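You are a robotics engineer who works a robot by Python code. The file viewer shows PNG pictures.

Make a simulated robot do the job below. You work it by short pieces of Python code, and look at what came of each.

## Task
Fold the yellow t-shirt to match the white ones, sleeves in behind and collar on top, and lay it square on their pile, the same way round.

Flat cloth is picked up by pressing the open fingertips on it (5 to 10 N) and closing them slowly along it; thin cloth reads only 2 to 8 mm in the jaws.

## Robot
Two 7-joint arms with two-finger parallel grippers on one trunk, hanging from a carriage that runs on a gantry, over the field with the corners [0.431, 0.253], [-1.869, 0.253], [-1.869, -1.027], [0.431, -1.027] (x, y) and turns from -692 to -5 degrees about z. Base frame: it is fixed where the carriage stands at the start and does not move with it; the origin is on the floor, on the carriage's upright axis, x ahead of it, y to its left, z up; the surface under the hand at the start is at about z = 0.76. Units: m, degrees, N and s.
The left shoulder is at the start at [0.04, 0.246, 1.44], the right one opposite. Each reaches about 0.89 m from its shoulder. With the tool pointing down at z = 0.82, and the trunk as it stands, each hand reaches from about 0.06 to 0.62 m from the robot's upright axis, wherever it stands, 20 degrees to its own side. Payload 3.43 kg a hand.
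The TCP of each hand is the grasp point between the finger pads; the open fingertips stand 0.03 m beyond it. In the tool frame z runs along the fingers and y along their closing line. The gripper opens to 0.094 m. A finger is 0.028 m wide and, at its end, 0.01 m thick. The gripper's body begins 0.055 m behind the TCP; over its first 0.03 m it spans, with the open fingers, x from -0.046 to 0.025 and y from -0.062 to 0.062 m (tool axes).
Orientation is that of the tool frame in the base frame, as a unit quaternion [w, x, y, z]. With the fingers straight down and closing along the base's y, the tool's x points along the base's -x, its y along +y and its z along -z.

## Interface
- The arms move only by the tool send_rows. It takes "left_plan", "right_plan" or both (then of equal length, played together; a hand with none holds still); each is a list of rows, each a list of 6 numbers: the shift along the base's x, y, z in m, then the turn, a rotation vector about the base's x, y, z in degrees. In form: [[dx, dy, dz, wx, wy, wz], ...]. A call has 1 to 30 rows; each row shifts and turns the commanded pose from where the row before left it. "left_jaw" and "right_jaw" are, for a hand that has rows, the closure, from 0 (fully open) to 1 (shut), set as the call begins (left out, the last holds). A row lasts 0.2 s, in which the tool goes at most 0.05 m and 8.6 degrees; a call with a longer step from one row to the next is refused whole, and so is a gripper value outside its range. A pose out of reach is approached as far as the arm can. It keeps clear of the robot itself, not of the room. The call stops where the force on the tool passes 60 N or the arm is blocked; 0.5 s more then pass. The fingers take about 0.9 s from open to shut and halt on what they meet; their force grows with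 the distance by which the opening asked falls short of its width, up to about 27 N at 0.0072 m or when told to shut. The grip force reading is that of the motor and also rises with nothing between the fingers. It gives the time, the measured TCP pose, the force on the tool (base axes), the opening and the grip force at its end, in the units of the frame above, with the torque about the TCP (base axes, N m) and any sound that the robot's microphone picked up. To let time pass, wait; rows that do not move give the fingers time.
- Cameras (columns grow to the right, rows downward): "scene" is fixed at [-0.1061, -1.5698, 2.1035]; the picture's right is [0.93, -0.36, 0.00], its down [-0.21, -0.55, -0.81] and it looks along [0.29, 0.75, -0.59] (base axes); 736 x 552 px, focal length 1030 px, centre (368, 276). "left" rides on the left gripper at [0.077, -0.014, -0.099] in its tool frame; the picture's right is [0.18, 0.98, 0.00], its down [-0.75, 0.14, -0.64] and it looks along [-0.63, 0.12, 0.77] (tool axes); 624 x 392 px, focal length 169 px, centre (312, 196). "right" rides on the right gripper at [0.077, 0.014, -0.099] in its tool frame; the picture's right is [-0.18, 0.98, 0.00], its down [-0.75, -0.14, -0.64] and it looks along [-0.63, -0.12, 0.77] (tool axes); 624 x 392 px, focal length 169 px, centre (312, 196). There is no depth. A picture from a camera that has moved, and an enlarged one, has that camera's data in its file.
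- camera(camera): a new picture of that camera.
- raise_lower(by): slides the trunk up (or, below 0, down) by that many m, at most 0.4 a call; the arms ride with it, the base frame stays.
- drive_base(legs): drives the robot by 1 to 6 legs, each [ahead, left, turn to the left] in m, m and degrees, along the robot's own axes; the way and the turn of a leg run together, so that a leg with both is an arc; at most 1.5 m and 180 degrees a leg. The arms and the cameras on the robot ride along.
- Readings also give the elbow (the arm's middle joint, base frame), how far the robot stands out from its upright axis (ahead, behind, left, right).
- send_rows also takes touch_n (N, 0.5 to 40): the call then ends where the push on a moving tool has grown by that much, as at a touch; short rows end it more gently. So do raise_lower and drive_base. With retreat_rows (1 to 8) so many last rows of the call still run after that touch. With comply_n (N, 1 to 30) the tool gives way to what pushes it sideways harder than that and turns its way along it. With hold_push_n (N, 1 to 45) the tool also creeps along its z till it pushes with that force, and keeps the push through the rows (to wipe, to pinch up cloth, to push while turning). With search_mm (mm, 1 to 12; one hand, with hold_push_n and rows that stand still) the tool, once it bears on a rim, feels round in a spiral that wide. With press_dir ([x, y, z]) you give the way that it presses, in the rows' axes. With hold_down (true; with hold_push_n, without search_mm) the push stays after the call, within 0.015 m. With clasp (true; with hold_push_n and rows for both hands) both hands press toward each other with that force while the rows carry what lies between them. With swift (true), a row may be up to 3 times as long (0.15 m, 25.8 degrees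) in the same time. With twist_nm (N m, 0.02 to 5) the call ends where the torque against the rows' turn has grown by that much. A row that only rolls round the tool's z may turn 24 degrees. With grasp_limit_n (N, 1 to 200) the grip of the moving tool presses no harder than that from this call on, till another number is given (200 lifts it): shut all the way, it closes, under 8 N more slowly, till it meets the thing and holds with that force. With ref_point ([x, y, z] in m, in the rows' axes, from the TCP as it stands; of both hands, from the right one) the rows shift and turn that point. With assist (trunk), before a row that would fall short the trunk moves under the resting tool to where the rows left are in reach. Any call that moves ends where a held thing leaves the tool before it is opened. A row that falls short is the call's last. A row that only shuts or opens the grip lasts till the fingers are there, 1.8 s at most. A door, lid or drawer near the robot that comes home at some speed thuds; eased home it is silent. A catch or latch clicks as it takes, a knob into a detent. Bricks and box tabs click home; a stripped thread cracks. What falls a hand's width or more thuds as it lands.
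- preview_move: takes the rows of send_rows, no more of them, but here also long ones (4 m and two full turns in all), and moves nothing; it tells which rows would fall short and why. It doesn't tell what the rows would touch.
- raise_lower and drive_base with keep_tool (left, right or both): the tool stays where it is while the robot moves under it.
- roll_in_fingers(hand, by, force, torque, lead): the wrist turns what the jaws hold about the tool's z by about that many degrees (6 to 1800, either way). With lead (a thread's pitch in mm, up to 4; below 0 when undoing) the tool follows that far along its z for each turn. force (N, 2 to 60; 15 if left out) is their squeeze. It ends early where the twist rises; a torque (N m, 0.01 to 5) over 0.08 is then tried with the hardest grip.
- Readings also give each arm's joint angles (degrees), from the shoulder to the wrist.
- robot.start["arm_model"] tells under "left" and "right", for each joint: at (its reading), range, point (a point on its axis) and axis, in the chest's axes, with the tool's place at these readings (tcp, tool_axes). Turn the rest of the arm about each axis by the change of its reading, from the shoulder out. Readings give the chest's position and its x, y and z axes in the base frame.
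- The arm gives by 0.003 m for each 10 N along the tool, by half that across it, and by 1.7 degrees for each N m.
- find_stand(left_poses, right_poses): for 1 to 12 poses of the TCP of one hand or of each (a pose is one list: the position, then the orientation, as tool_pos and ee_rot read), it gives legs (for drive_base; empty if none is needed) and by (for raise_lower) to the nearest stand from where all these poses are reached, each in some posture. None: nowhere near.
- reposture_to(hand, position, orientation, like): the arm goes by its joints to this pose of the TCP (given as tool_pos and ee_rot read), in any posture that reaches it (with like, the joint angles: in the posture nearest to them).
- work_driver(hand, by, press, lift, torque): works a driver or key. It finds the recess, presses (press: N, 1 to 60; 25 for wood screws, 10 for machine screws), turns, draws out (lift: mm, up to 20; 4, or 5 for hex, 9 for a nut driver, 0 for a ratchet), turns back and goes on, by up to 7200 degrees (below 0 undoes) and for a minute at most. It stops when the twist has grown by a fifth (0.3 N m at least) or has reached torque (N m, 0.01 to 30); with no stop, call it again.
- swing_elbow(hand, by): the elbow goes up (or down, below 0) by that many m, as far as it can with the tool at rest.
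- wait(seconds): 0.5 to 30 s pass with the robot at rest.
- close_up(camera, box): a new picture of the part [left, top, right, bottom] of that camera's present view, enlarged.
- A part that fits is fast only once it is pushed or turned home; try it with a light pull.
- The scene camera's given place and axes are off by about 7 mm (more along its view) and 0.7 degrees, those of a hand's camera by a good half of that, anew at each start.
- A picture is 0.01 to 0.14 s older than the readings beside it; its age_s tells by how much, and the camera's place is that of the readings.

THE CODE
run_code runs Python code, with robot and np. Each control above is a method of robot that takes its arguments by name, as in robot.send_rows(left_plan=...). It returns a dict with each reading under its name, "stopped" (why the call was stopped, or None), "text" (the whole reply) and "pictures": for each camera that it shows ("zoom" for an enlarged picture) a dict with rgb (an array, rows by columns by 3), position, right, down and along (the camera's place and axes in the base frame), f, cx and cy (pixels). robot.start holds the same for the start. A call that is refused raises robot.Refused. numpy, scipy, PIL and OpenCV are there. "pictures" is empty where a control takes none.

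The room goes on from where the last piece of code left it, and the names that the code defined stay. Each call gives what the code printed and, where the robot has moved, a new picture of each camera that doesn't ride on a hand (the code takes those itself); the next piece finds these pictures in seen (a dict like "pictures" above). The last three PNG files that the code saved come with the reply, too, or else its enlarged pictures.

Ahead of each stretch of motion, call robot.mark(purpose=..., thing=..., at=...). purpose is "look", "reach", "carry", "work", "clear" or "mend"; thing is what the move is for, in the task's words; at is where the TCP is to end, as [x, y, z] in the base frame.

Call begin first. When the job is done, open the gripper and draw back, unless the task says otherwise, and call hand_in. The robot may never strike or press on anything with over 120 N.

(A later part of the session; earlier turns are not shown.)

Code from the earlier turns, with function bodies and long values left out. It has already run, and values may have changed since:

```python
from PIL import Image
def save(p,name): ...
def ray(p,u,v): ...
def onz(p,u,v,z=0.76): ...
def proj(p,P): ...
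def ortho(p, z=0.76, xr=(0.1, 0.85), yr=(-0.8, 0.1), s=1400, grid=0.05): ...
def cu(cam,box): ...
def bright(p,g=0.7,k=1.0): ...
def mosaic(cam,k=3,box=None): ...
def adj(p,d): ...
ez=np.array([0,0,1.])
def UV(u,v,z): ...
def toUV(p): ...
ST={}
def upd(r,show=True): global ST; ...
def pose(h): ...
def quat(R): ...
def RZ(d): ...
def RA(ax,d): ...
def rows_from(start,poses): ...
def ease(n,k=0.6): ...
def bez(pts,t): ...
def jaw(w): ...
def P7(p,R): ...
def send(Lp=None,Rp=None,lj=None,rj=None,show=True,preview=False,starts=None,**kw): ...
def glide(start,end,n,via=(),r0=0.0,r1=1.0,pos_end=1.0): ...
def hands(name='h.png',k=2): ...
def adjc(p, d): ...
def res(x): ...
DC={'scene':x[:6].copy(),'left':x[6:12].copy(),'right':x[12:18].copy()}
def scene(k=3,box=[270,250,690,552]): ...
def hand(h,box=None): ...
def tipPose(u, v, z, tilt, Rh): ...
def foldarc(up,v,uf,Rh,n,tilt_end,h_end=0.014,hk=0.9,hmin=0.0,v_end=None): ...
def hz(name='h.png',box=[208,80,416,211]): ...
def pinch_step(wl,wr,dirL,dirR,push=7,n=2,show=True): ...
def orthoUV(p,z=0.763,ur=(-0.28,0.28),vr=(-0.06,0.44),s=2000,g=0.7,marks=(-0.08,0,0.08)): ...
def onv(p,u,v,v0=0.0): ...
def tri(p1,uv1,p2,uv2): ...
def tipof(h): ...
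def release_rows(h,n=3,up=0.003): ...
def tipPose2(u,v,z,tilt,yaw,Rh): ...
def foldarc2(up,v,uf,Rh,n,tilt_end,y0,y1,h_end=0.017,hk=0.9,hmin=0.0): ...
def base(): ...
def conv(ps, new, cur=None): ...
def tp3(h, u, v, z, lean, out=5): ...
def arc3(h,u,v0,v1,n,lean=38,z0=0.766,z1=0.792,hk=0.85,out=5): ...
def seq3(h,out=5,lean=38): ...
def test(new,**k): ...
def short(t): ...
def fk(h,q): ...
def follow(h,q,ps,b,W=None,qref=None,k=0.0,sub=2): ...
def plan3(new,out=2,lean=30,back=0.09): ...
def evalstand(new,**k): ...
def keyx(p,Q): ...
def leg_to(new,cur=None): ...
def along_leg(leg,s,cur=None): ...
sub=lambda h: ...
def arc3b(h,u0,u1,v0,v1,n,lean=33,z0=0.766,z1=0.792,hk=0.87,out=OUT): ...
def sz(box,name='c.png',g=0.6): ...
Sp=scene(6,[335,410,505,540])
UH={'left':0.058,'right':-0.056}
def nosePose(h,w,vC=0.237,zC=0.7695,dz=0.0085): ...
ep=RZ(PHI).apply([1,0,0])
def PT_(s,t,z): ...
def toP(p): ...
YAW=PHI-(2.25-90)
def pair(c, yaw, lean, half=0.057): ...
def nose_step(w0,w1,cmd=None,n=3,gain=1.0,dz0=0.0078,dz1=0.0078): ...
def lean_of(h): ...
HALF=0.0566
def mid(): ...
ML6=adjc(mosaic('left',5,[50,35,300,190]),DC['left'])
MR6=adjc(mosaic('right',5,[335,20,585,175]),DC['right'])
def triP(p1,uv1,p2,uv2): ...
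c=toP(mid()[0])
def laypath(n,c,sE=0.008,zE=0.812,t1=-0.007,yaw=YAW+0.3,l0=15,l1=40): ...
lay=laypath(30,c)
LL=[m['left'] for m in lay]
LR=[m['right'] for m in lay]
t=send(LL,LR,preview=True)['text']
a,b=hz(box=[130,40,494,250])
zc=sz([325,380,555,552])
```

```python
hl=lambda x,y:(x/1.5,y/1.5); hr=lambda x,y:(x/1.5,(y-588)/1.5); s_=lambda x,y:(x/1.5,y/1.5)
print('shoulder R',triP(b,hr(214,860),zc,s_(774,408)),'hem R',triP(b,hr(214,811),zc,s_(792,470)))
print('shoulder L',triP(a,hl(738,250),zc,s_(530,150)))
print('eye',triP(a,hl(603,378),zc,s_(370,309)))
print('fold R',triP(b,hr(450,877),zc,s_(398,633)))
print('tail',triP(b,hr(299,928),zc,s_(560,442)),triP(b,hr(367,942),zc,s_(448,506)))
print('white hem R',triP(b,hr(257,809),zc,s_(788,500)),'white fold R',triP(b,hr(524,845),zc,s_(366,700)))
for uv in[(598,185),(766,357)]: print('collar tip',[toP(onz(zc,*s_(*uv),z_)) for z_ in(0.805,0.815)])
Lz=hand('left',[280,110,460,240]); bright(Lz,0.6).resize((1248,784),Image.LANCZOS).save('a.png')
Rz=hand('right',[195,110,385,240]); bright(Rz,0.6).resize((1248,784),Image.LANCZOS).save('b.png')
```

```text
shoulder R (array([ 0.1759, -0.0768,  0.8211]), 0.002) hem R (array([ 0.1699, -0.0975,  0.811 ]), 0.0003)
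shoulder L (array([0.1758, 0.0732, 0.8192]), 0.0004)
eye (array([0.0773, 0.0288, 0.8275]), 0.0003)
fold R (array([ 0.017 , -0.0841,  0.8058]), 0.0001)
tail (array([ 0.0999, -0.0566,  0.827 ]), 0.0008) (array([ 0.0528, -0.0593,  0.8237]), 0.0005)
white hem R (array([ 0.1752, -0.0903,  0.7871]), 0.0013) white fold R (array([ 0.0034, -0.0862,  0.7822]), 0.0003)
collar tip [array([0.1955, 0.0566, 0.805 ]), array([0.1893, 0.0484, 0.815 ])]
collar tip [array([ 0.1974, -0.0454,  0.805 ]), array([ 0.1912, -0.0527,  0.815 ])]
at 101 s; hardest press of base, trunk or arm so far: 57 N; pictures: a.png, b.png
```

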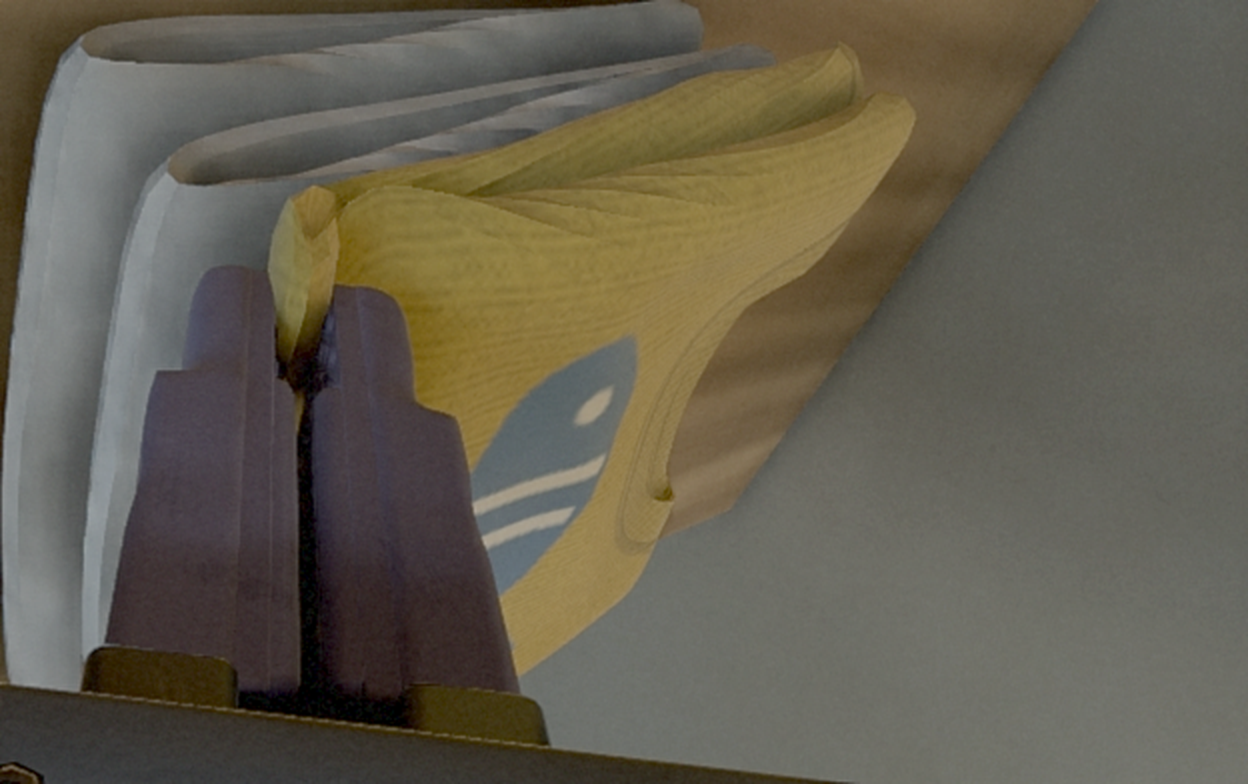

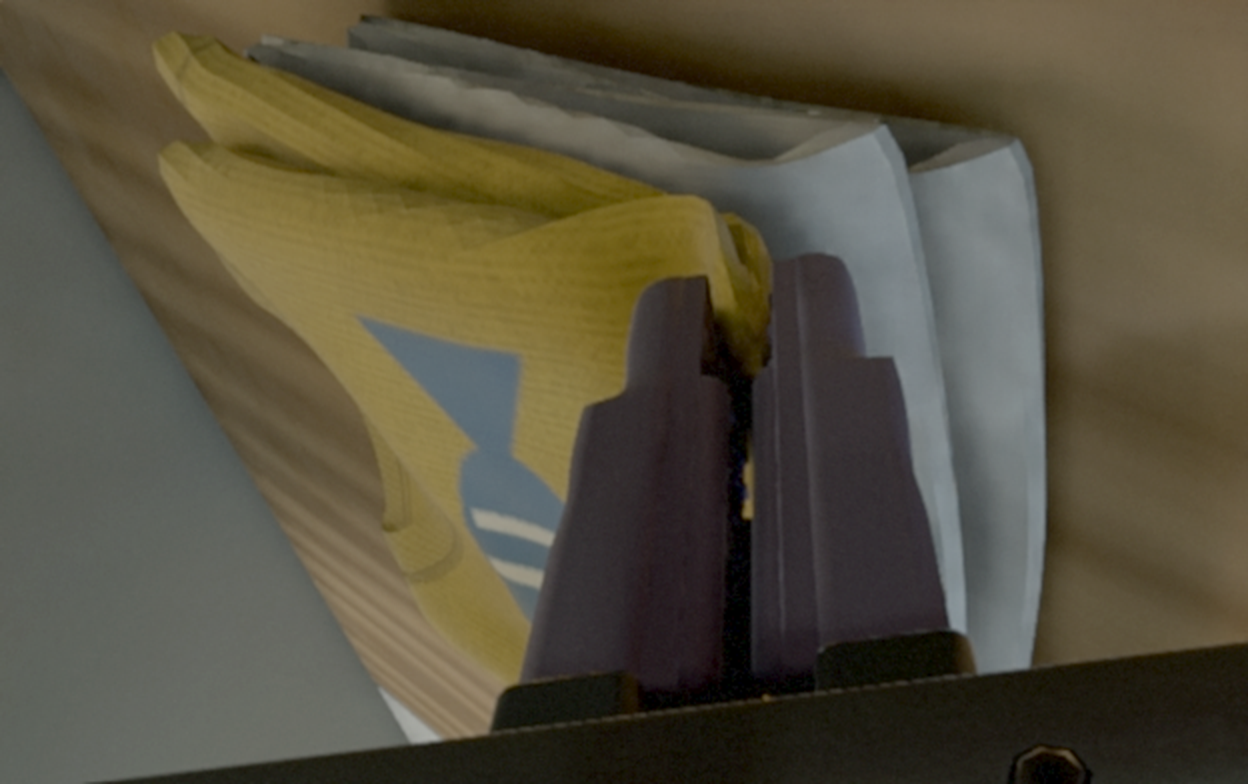

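```python
rel={h:[(pose(h)[0]+ez*0.003*t,pose(h)[1]) for t in (0.33,0.67,1,1)] for h in UH}
end=pair(PT_(-0.01,-0.007,0.95),YAW,18,0.085)
W={h:glide(rel[h][-1],end[h],12,via=[rel[h][-1][0]-ep*0.045+ez*0.04,end[h][0]-ep*0.02-ez*0.05],r0=0.2) for h in UH}
t=send(rel['left']+W['left'],rel['right']+W['right'],preview=True)['text']
for h in UH:
    Q=np.array([a_ for a_,_ in follow(h,ST[h+'_joint angles'],rel[h]+W[h],base())]); print(h,np.round(Q.min(0)),np.round(Q.max(0)))
if t.startswith('every'):
    robot.mark(purpose='clear',thing='folded yellow t-shirt on the pile',at=[float(a_) for a_ in end['left'][0]])
    r=send(rel['left'],rel['right'],lj=jaw(0.026),rj=jaw(0.026))
    r=send(W['left'][:5],W['right'][:5])
    r=send(W['left'][5:],W['right'][5:],lj=0.0,rj=0.0)
    a,b=hands(); zc=sz([325,380,555,552])
```

```text
every row is in reach
left [   1.    0. -111.   44.   57.  -75.  -34.] [   9.   25. -103.  102.   73.  -51.   -9.]
right [ -2.  19. -89.  63.  12. -60. -49.] [  0.  39. -75. 110.  42. -21. -40.]
t 102.5 stopped None
  left [ 0.2866 -0.4313  0.837 ] F [0.6, 1.0, -1.1] w 0.0264 g 0.2 q [1.4, 1.0, -107.0, 44.2, 57.5, -51.3, -8.9]
  right [ 0.3091 -0.544   0.8379] F [0.5, 2.0, -1.9] w 0.0264 g 0.1 q [-0.7, 19.2, -88.5, 63.8, 39.4, -20.9, -43.2]
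t 104.0 stopped None
  left [ 0.259  -0.4265  0.8897] F [1.1, 1.0, -1.3] w 0.0264 g 0.0 q [3.4, 8.8, -110.9, 66.2, 70.0, -60.5, -23.1]
  right [ 0.2842 -0.559   0.8888] F [-0.4, 1.2, -2.8] w 0.0264 g 0.0 q [-2.0, 29.3, -88.4, 84.1, 39.5, -32.4, -49.2]
t 105.9 stopped None
  left [ 0.2736 -0.4043  0.9787] F [0.4, 1.4, -1.2] w 0.0939 g 0.1 q [8.4, 25.5, -103.0, 102.6, 64.6, -74.9, -33.2]
  right [ 0.3055 -0.5738  0.9786] F [-1.2, 0.4, -1.4] w 0.0936 g 0.0 q [-1.5, 38.8, -74.0, 109.8, 12.4, -60.3, -41.6]
at 106 s; hardest press of base, trunk or arm so far: 57 N; pictures: scene, h.png, c.png
```

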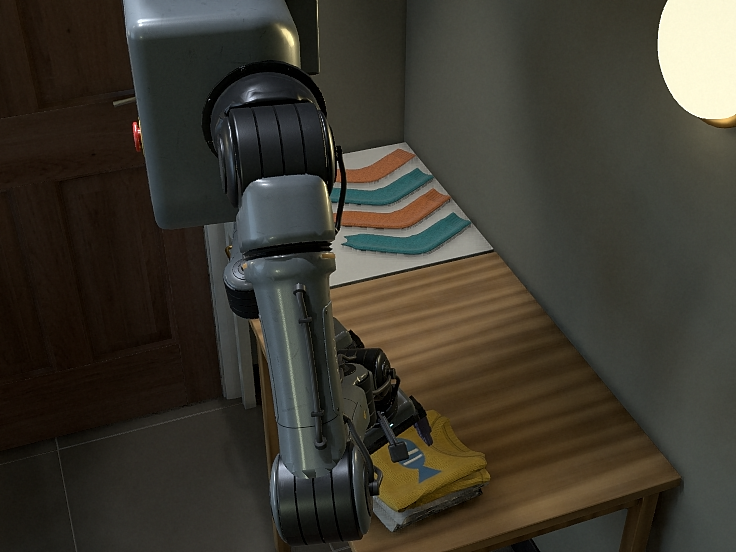

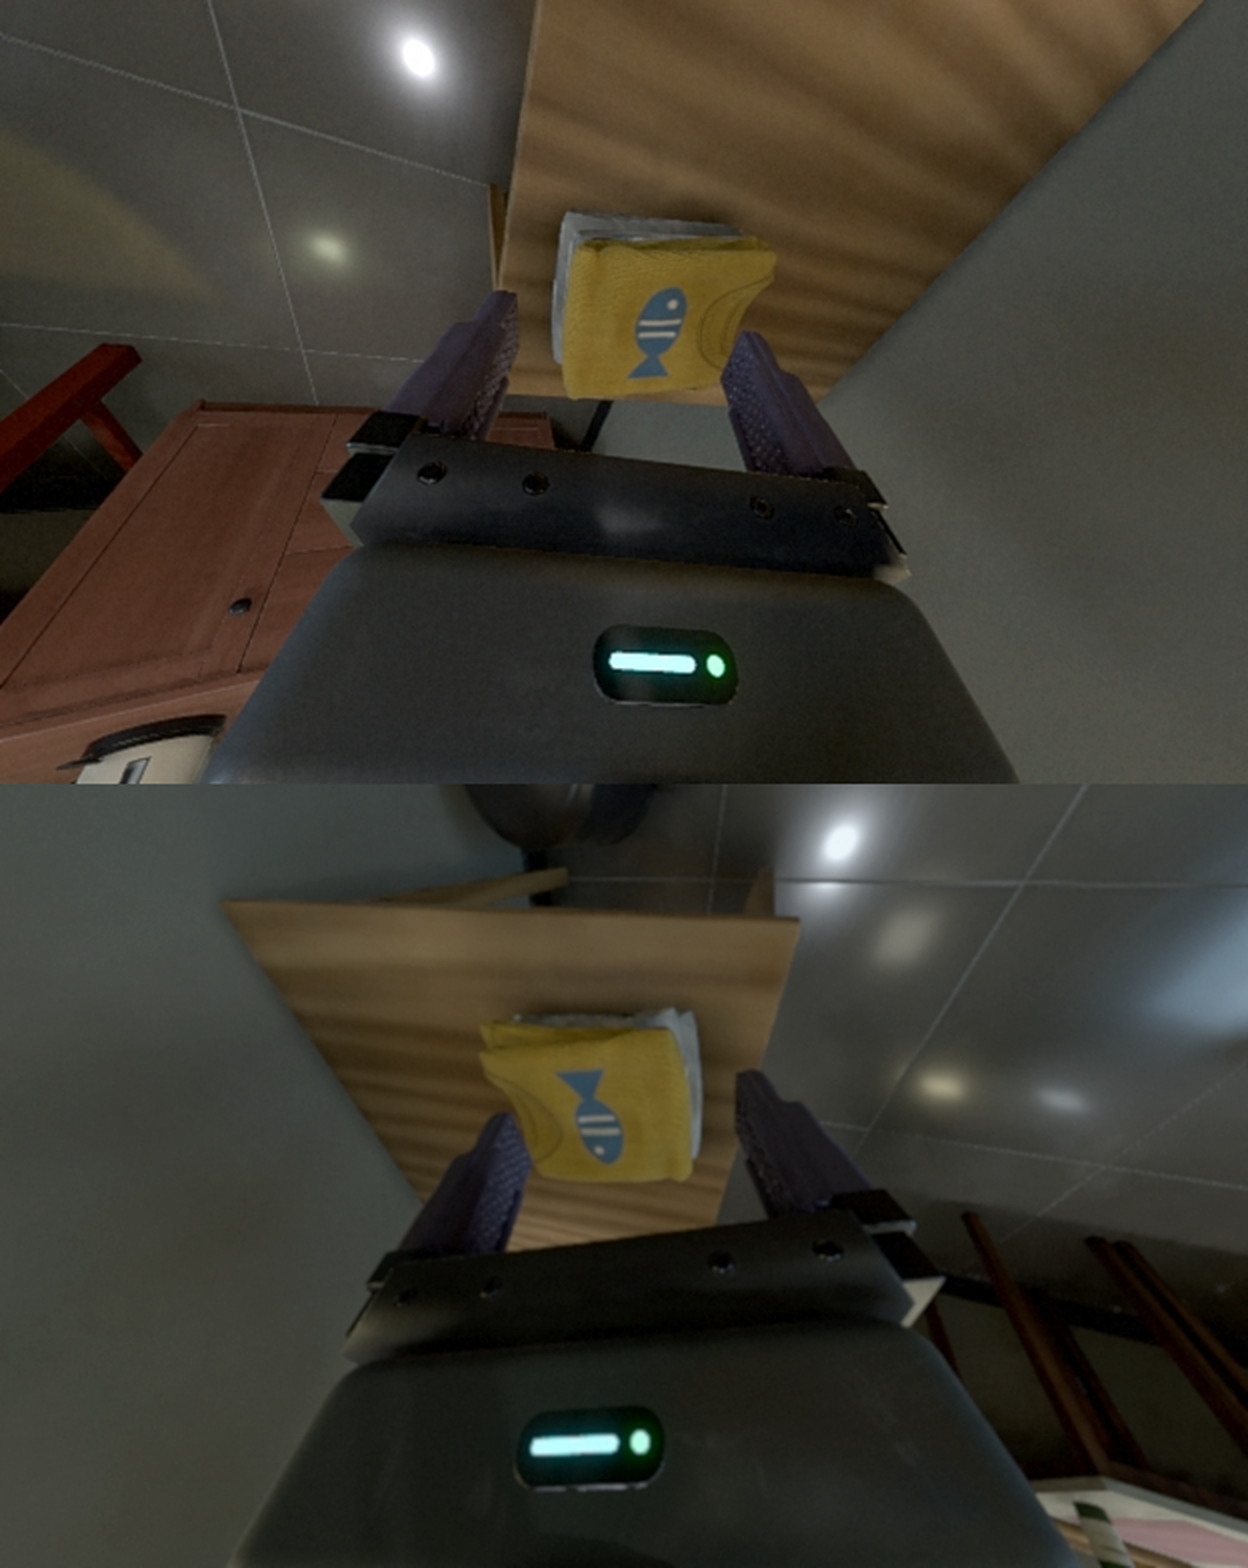

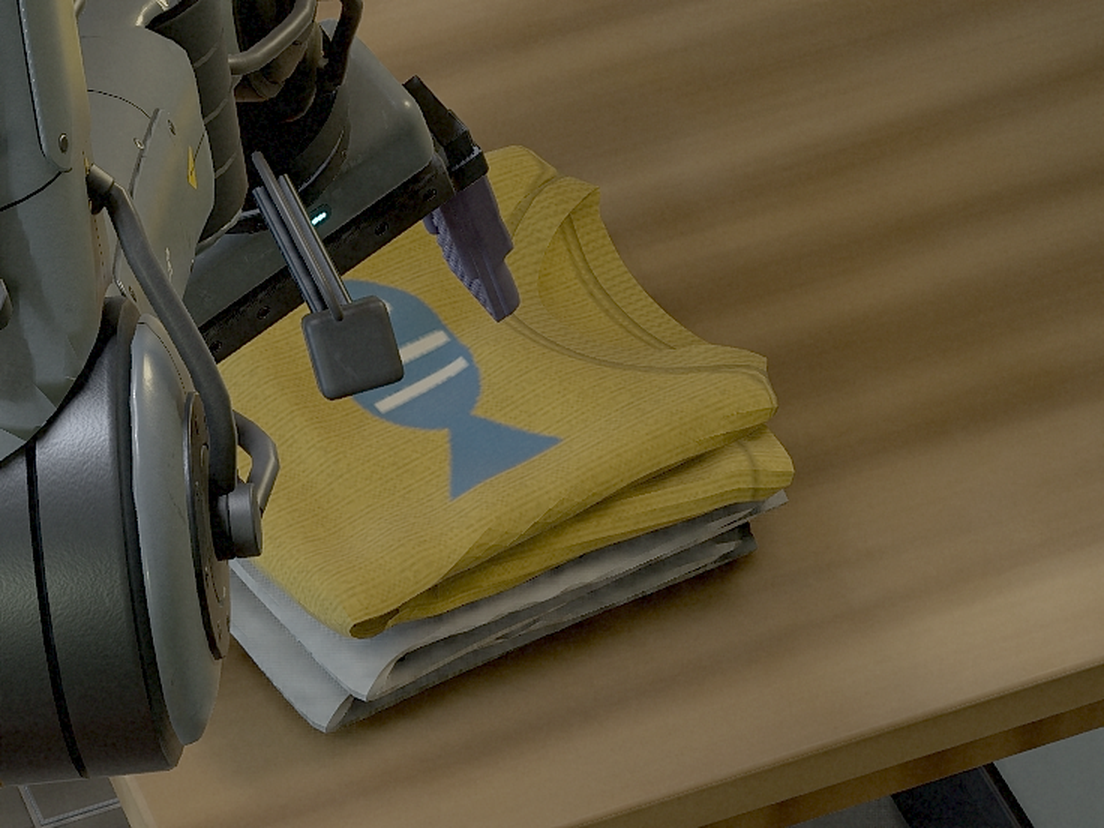

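```python
ML7=adjc(mosaic('left',6,[265,90,405,210]),DC['left']); MR7=adjc(mosaic('right',6,[225,95,365,215]),DC['right'])
I=Image.new('RGB',(1680,720)); I.paste(bright(ML7,0.65),(0,0)); I.paste(bright(MR7,0.65),(840,0)); I.save('a.png')
```

```text
at 106 s; hardest press of base, trunk or arm so far: 57 N; pictures: a.png
```

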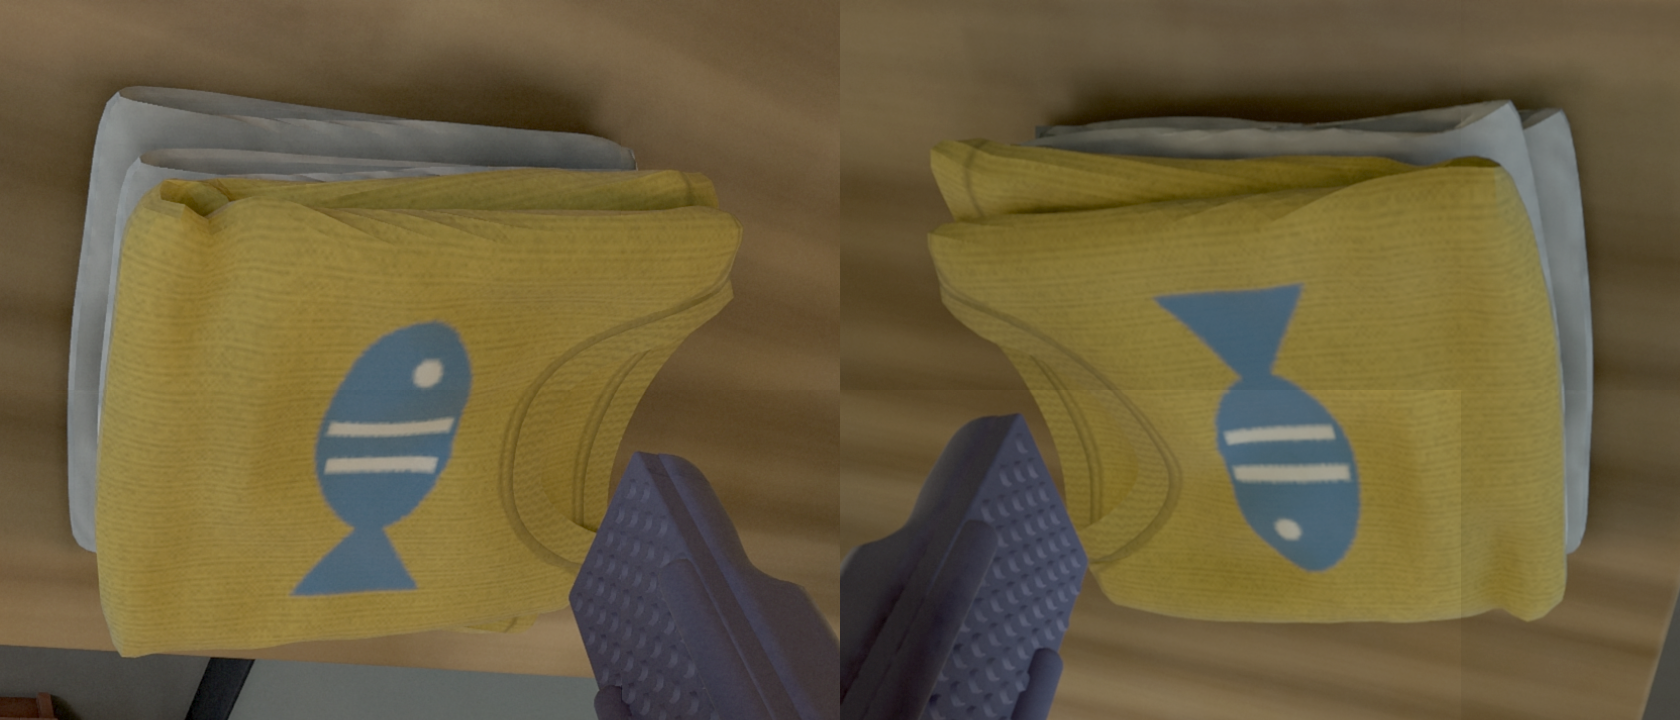

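```python
R_=lambda x,y:(x-840,y)
print('fold R',triP(ML7,(122,655),MR7,R_(1500,165)),triP(MR7,R_(1500,165),zc,s_(350,628)))
print('fold L',triP(ML7,(165,183),MR7,R_(1535,620)))
print('hem R',triP(MR7,R_(932,152),zc,s_(793,470)),'hem L',toP(onz(ML7,712,182,0.808)))
print('shoulders',triP(MR7,R_(929,237),zc,s_(775,408)),triP(ML7,(738,218),zc,s_(532,151)))
print('eye',triP(ML7,(428,373),MR7,R_(1287,529)),'tail',triP(ML7,(292,595),MR7,R_(1304,284)),triP(ML7,(417,588),MR7,R_(1155,298)))
print('stripe',triP(ML7,(329,430),MR7,R_(1350,472)),triP(ML7,(452,425),MR7,R_(1233,473)))
print('white fold R',triP(MR7,R_(1508,101),zc,s_(366,700)),'white fold L',triP(ML7,(141,157),Sp,(92,308)))
```

```text
fold R (array([-0.0021, -0.0839,  0.8202]), 0.0015) (array([-0.0027, -0.0841,  0.8203]), 0.0006)
fold L (array([-0.    ,  0.0722,  0.8169]), 0.0023)
hem R (array([ 0.1703, -0.0975,  0.8107]), 0.0005) hem L [0.1651 0.0813 0.808 ]
shoulders (array([ 0.1779, -0.0759,  0.8186]), 0.001) (array([0.1763, 0.0741, 0.8152]), 0.0038)
eye (array([0.0795, 0.0279, 0.8272]), 0.0011) tail (array([ 0.054 , -0.0576,  0.8243]), 0.0005) (array([ 0.1005, -0.0564,  0.8264]), 0.0002)
stripe (array([0.0541, 0.0066, 0.8232]), 0.0001) (array([0.0956, 0.008 , 0.8233]), 0.0011)
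white fold R (array([ 0.0025, -0.0872,  0.7839]), 0.0004) white fold L (array([-0.0014,  0.0692,  0.7912]), 0.0008)
at 106 s; hardest press of base, trunk or arm so far: 57 N; pictures: none, as the robot has not moved
```

Request:
hand_in()

```text
Handed in.
```

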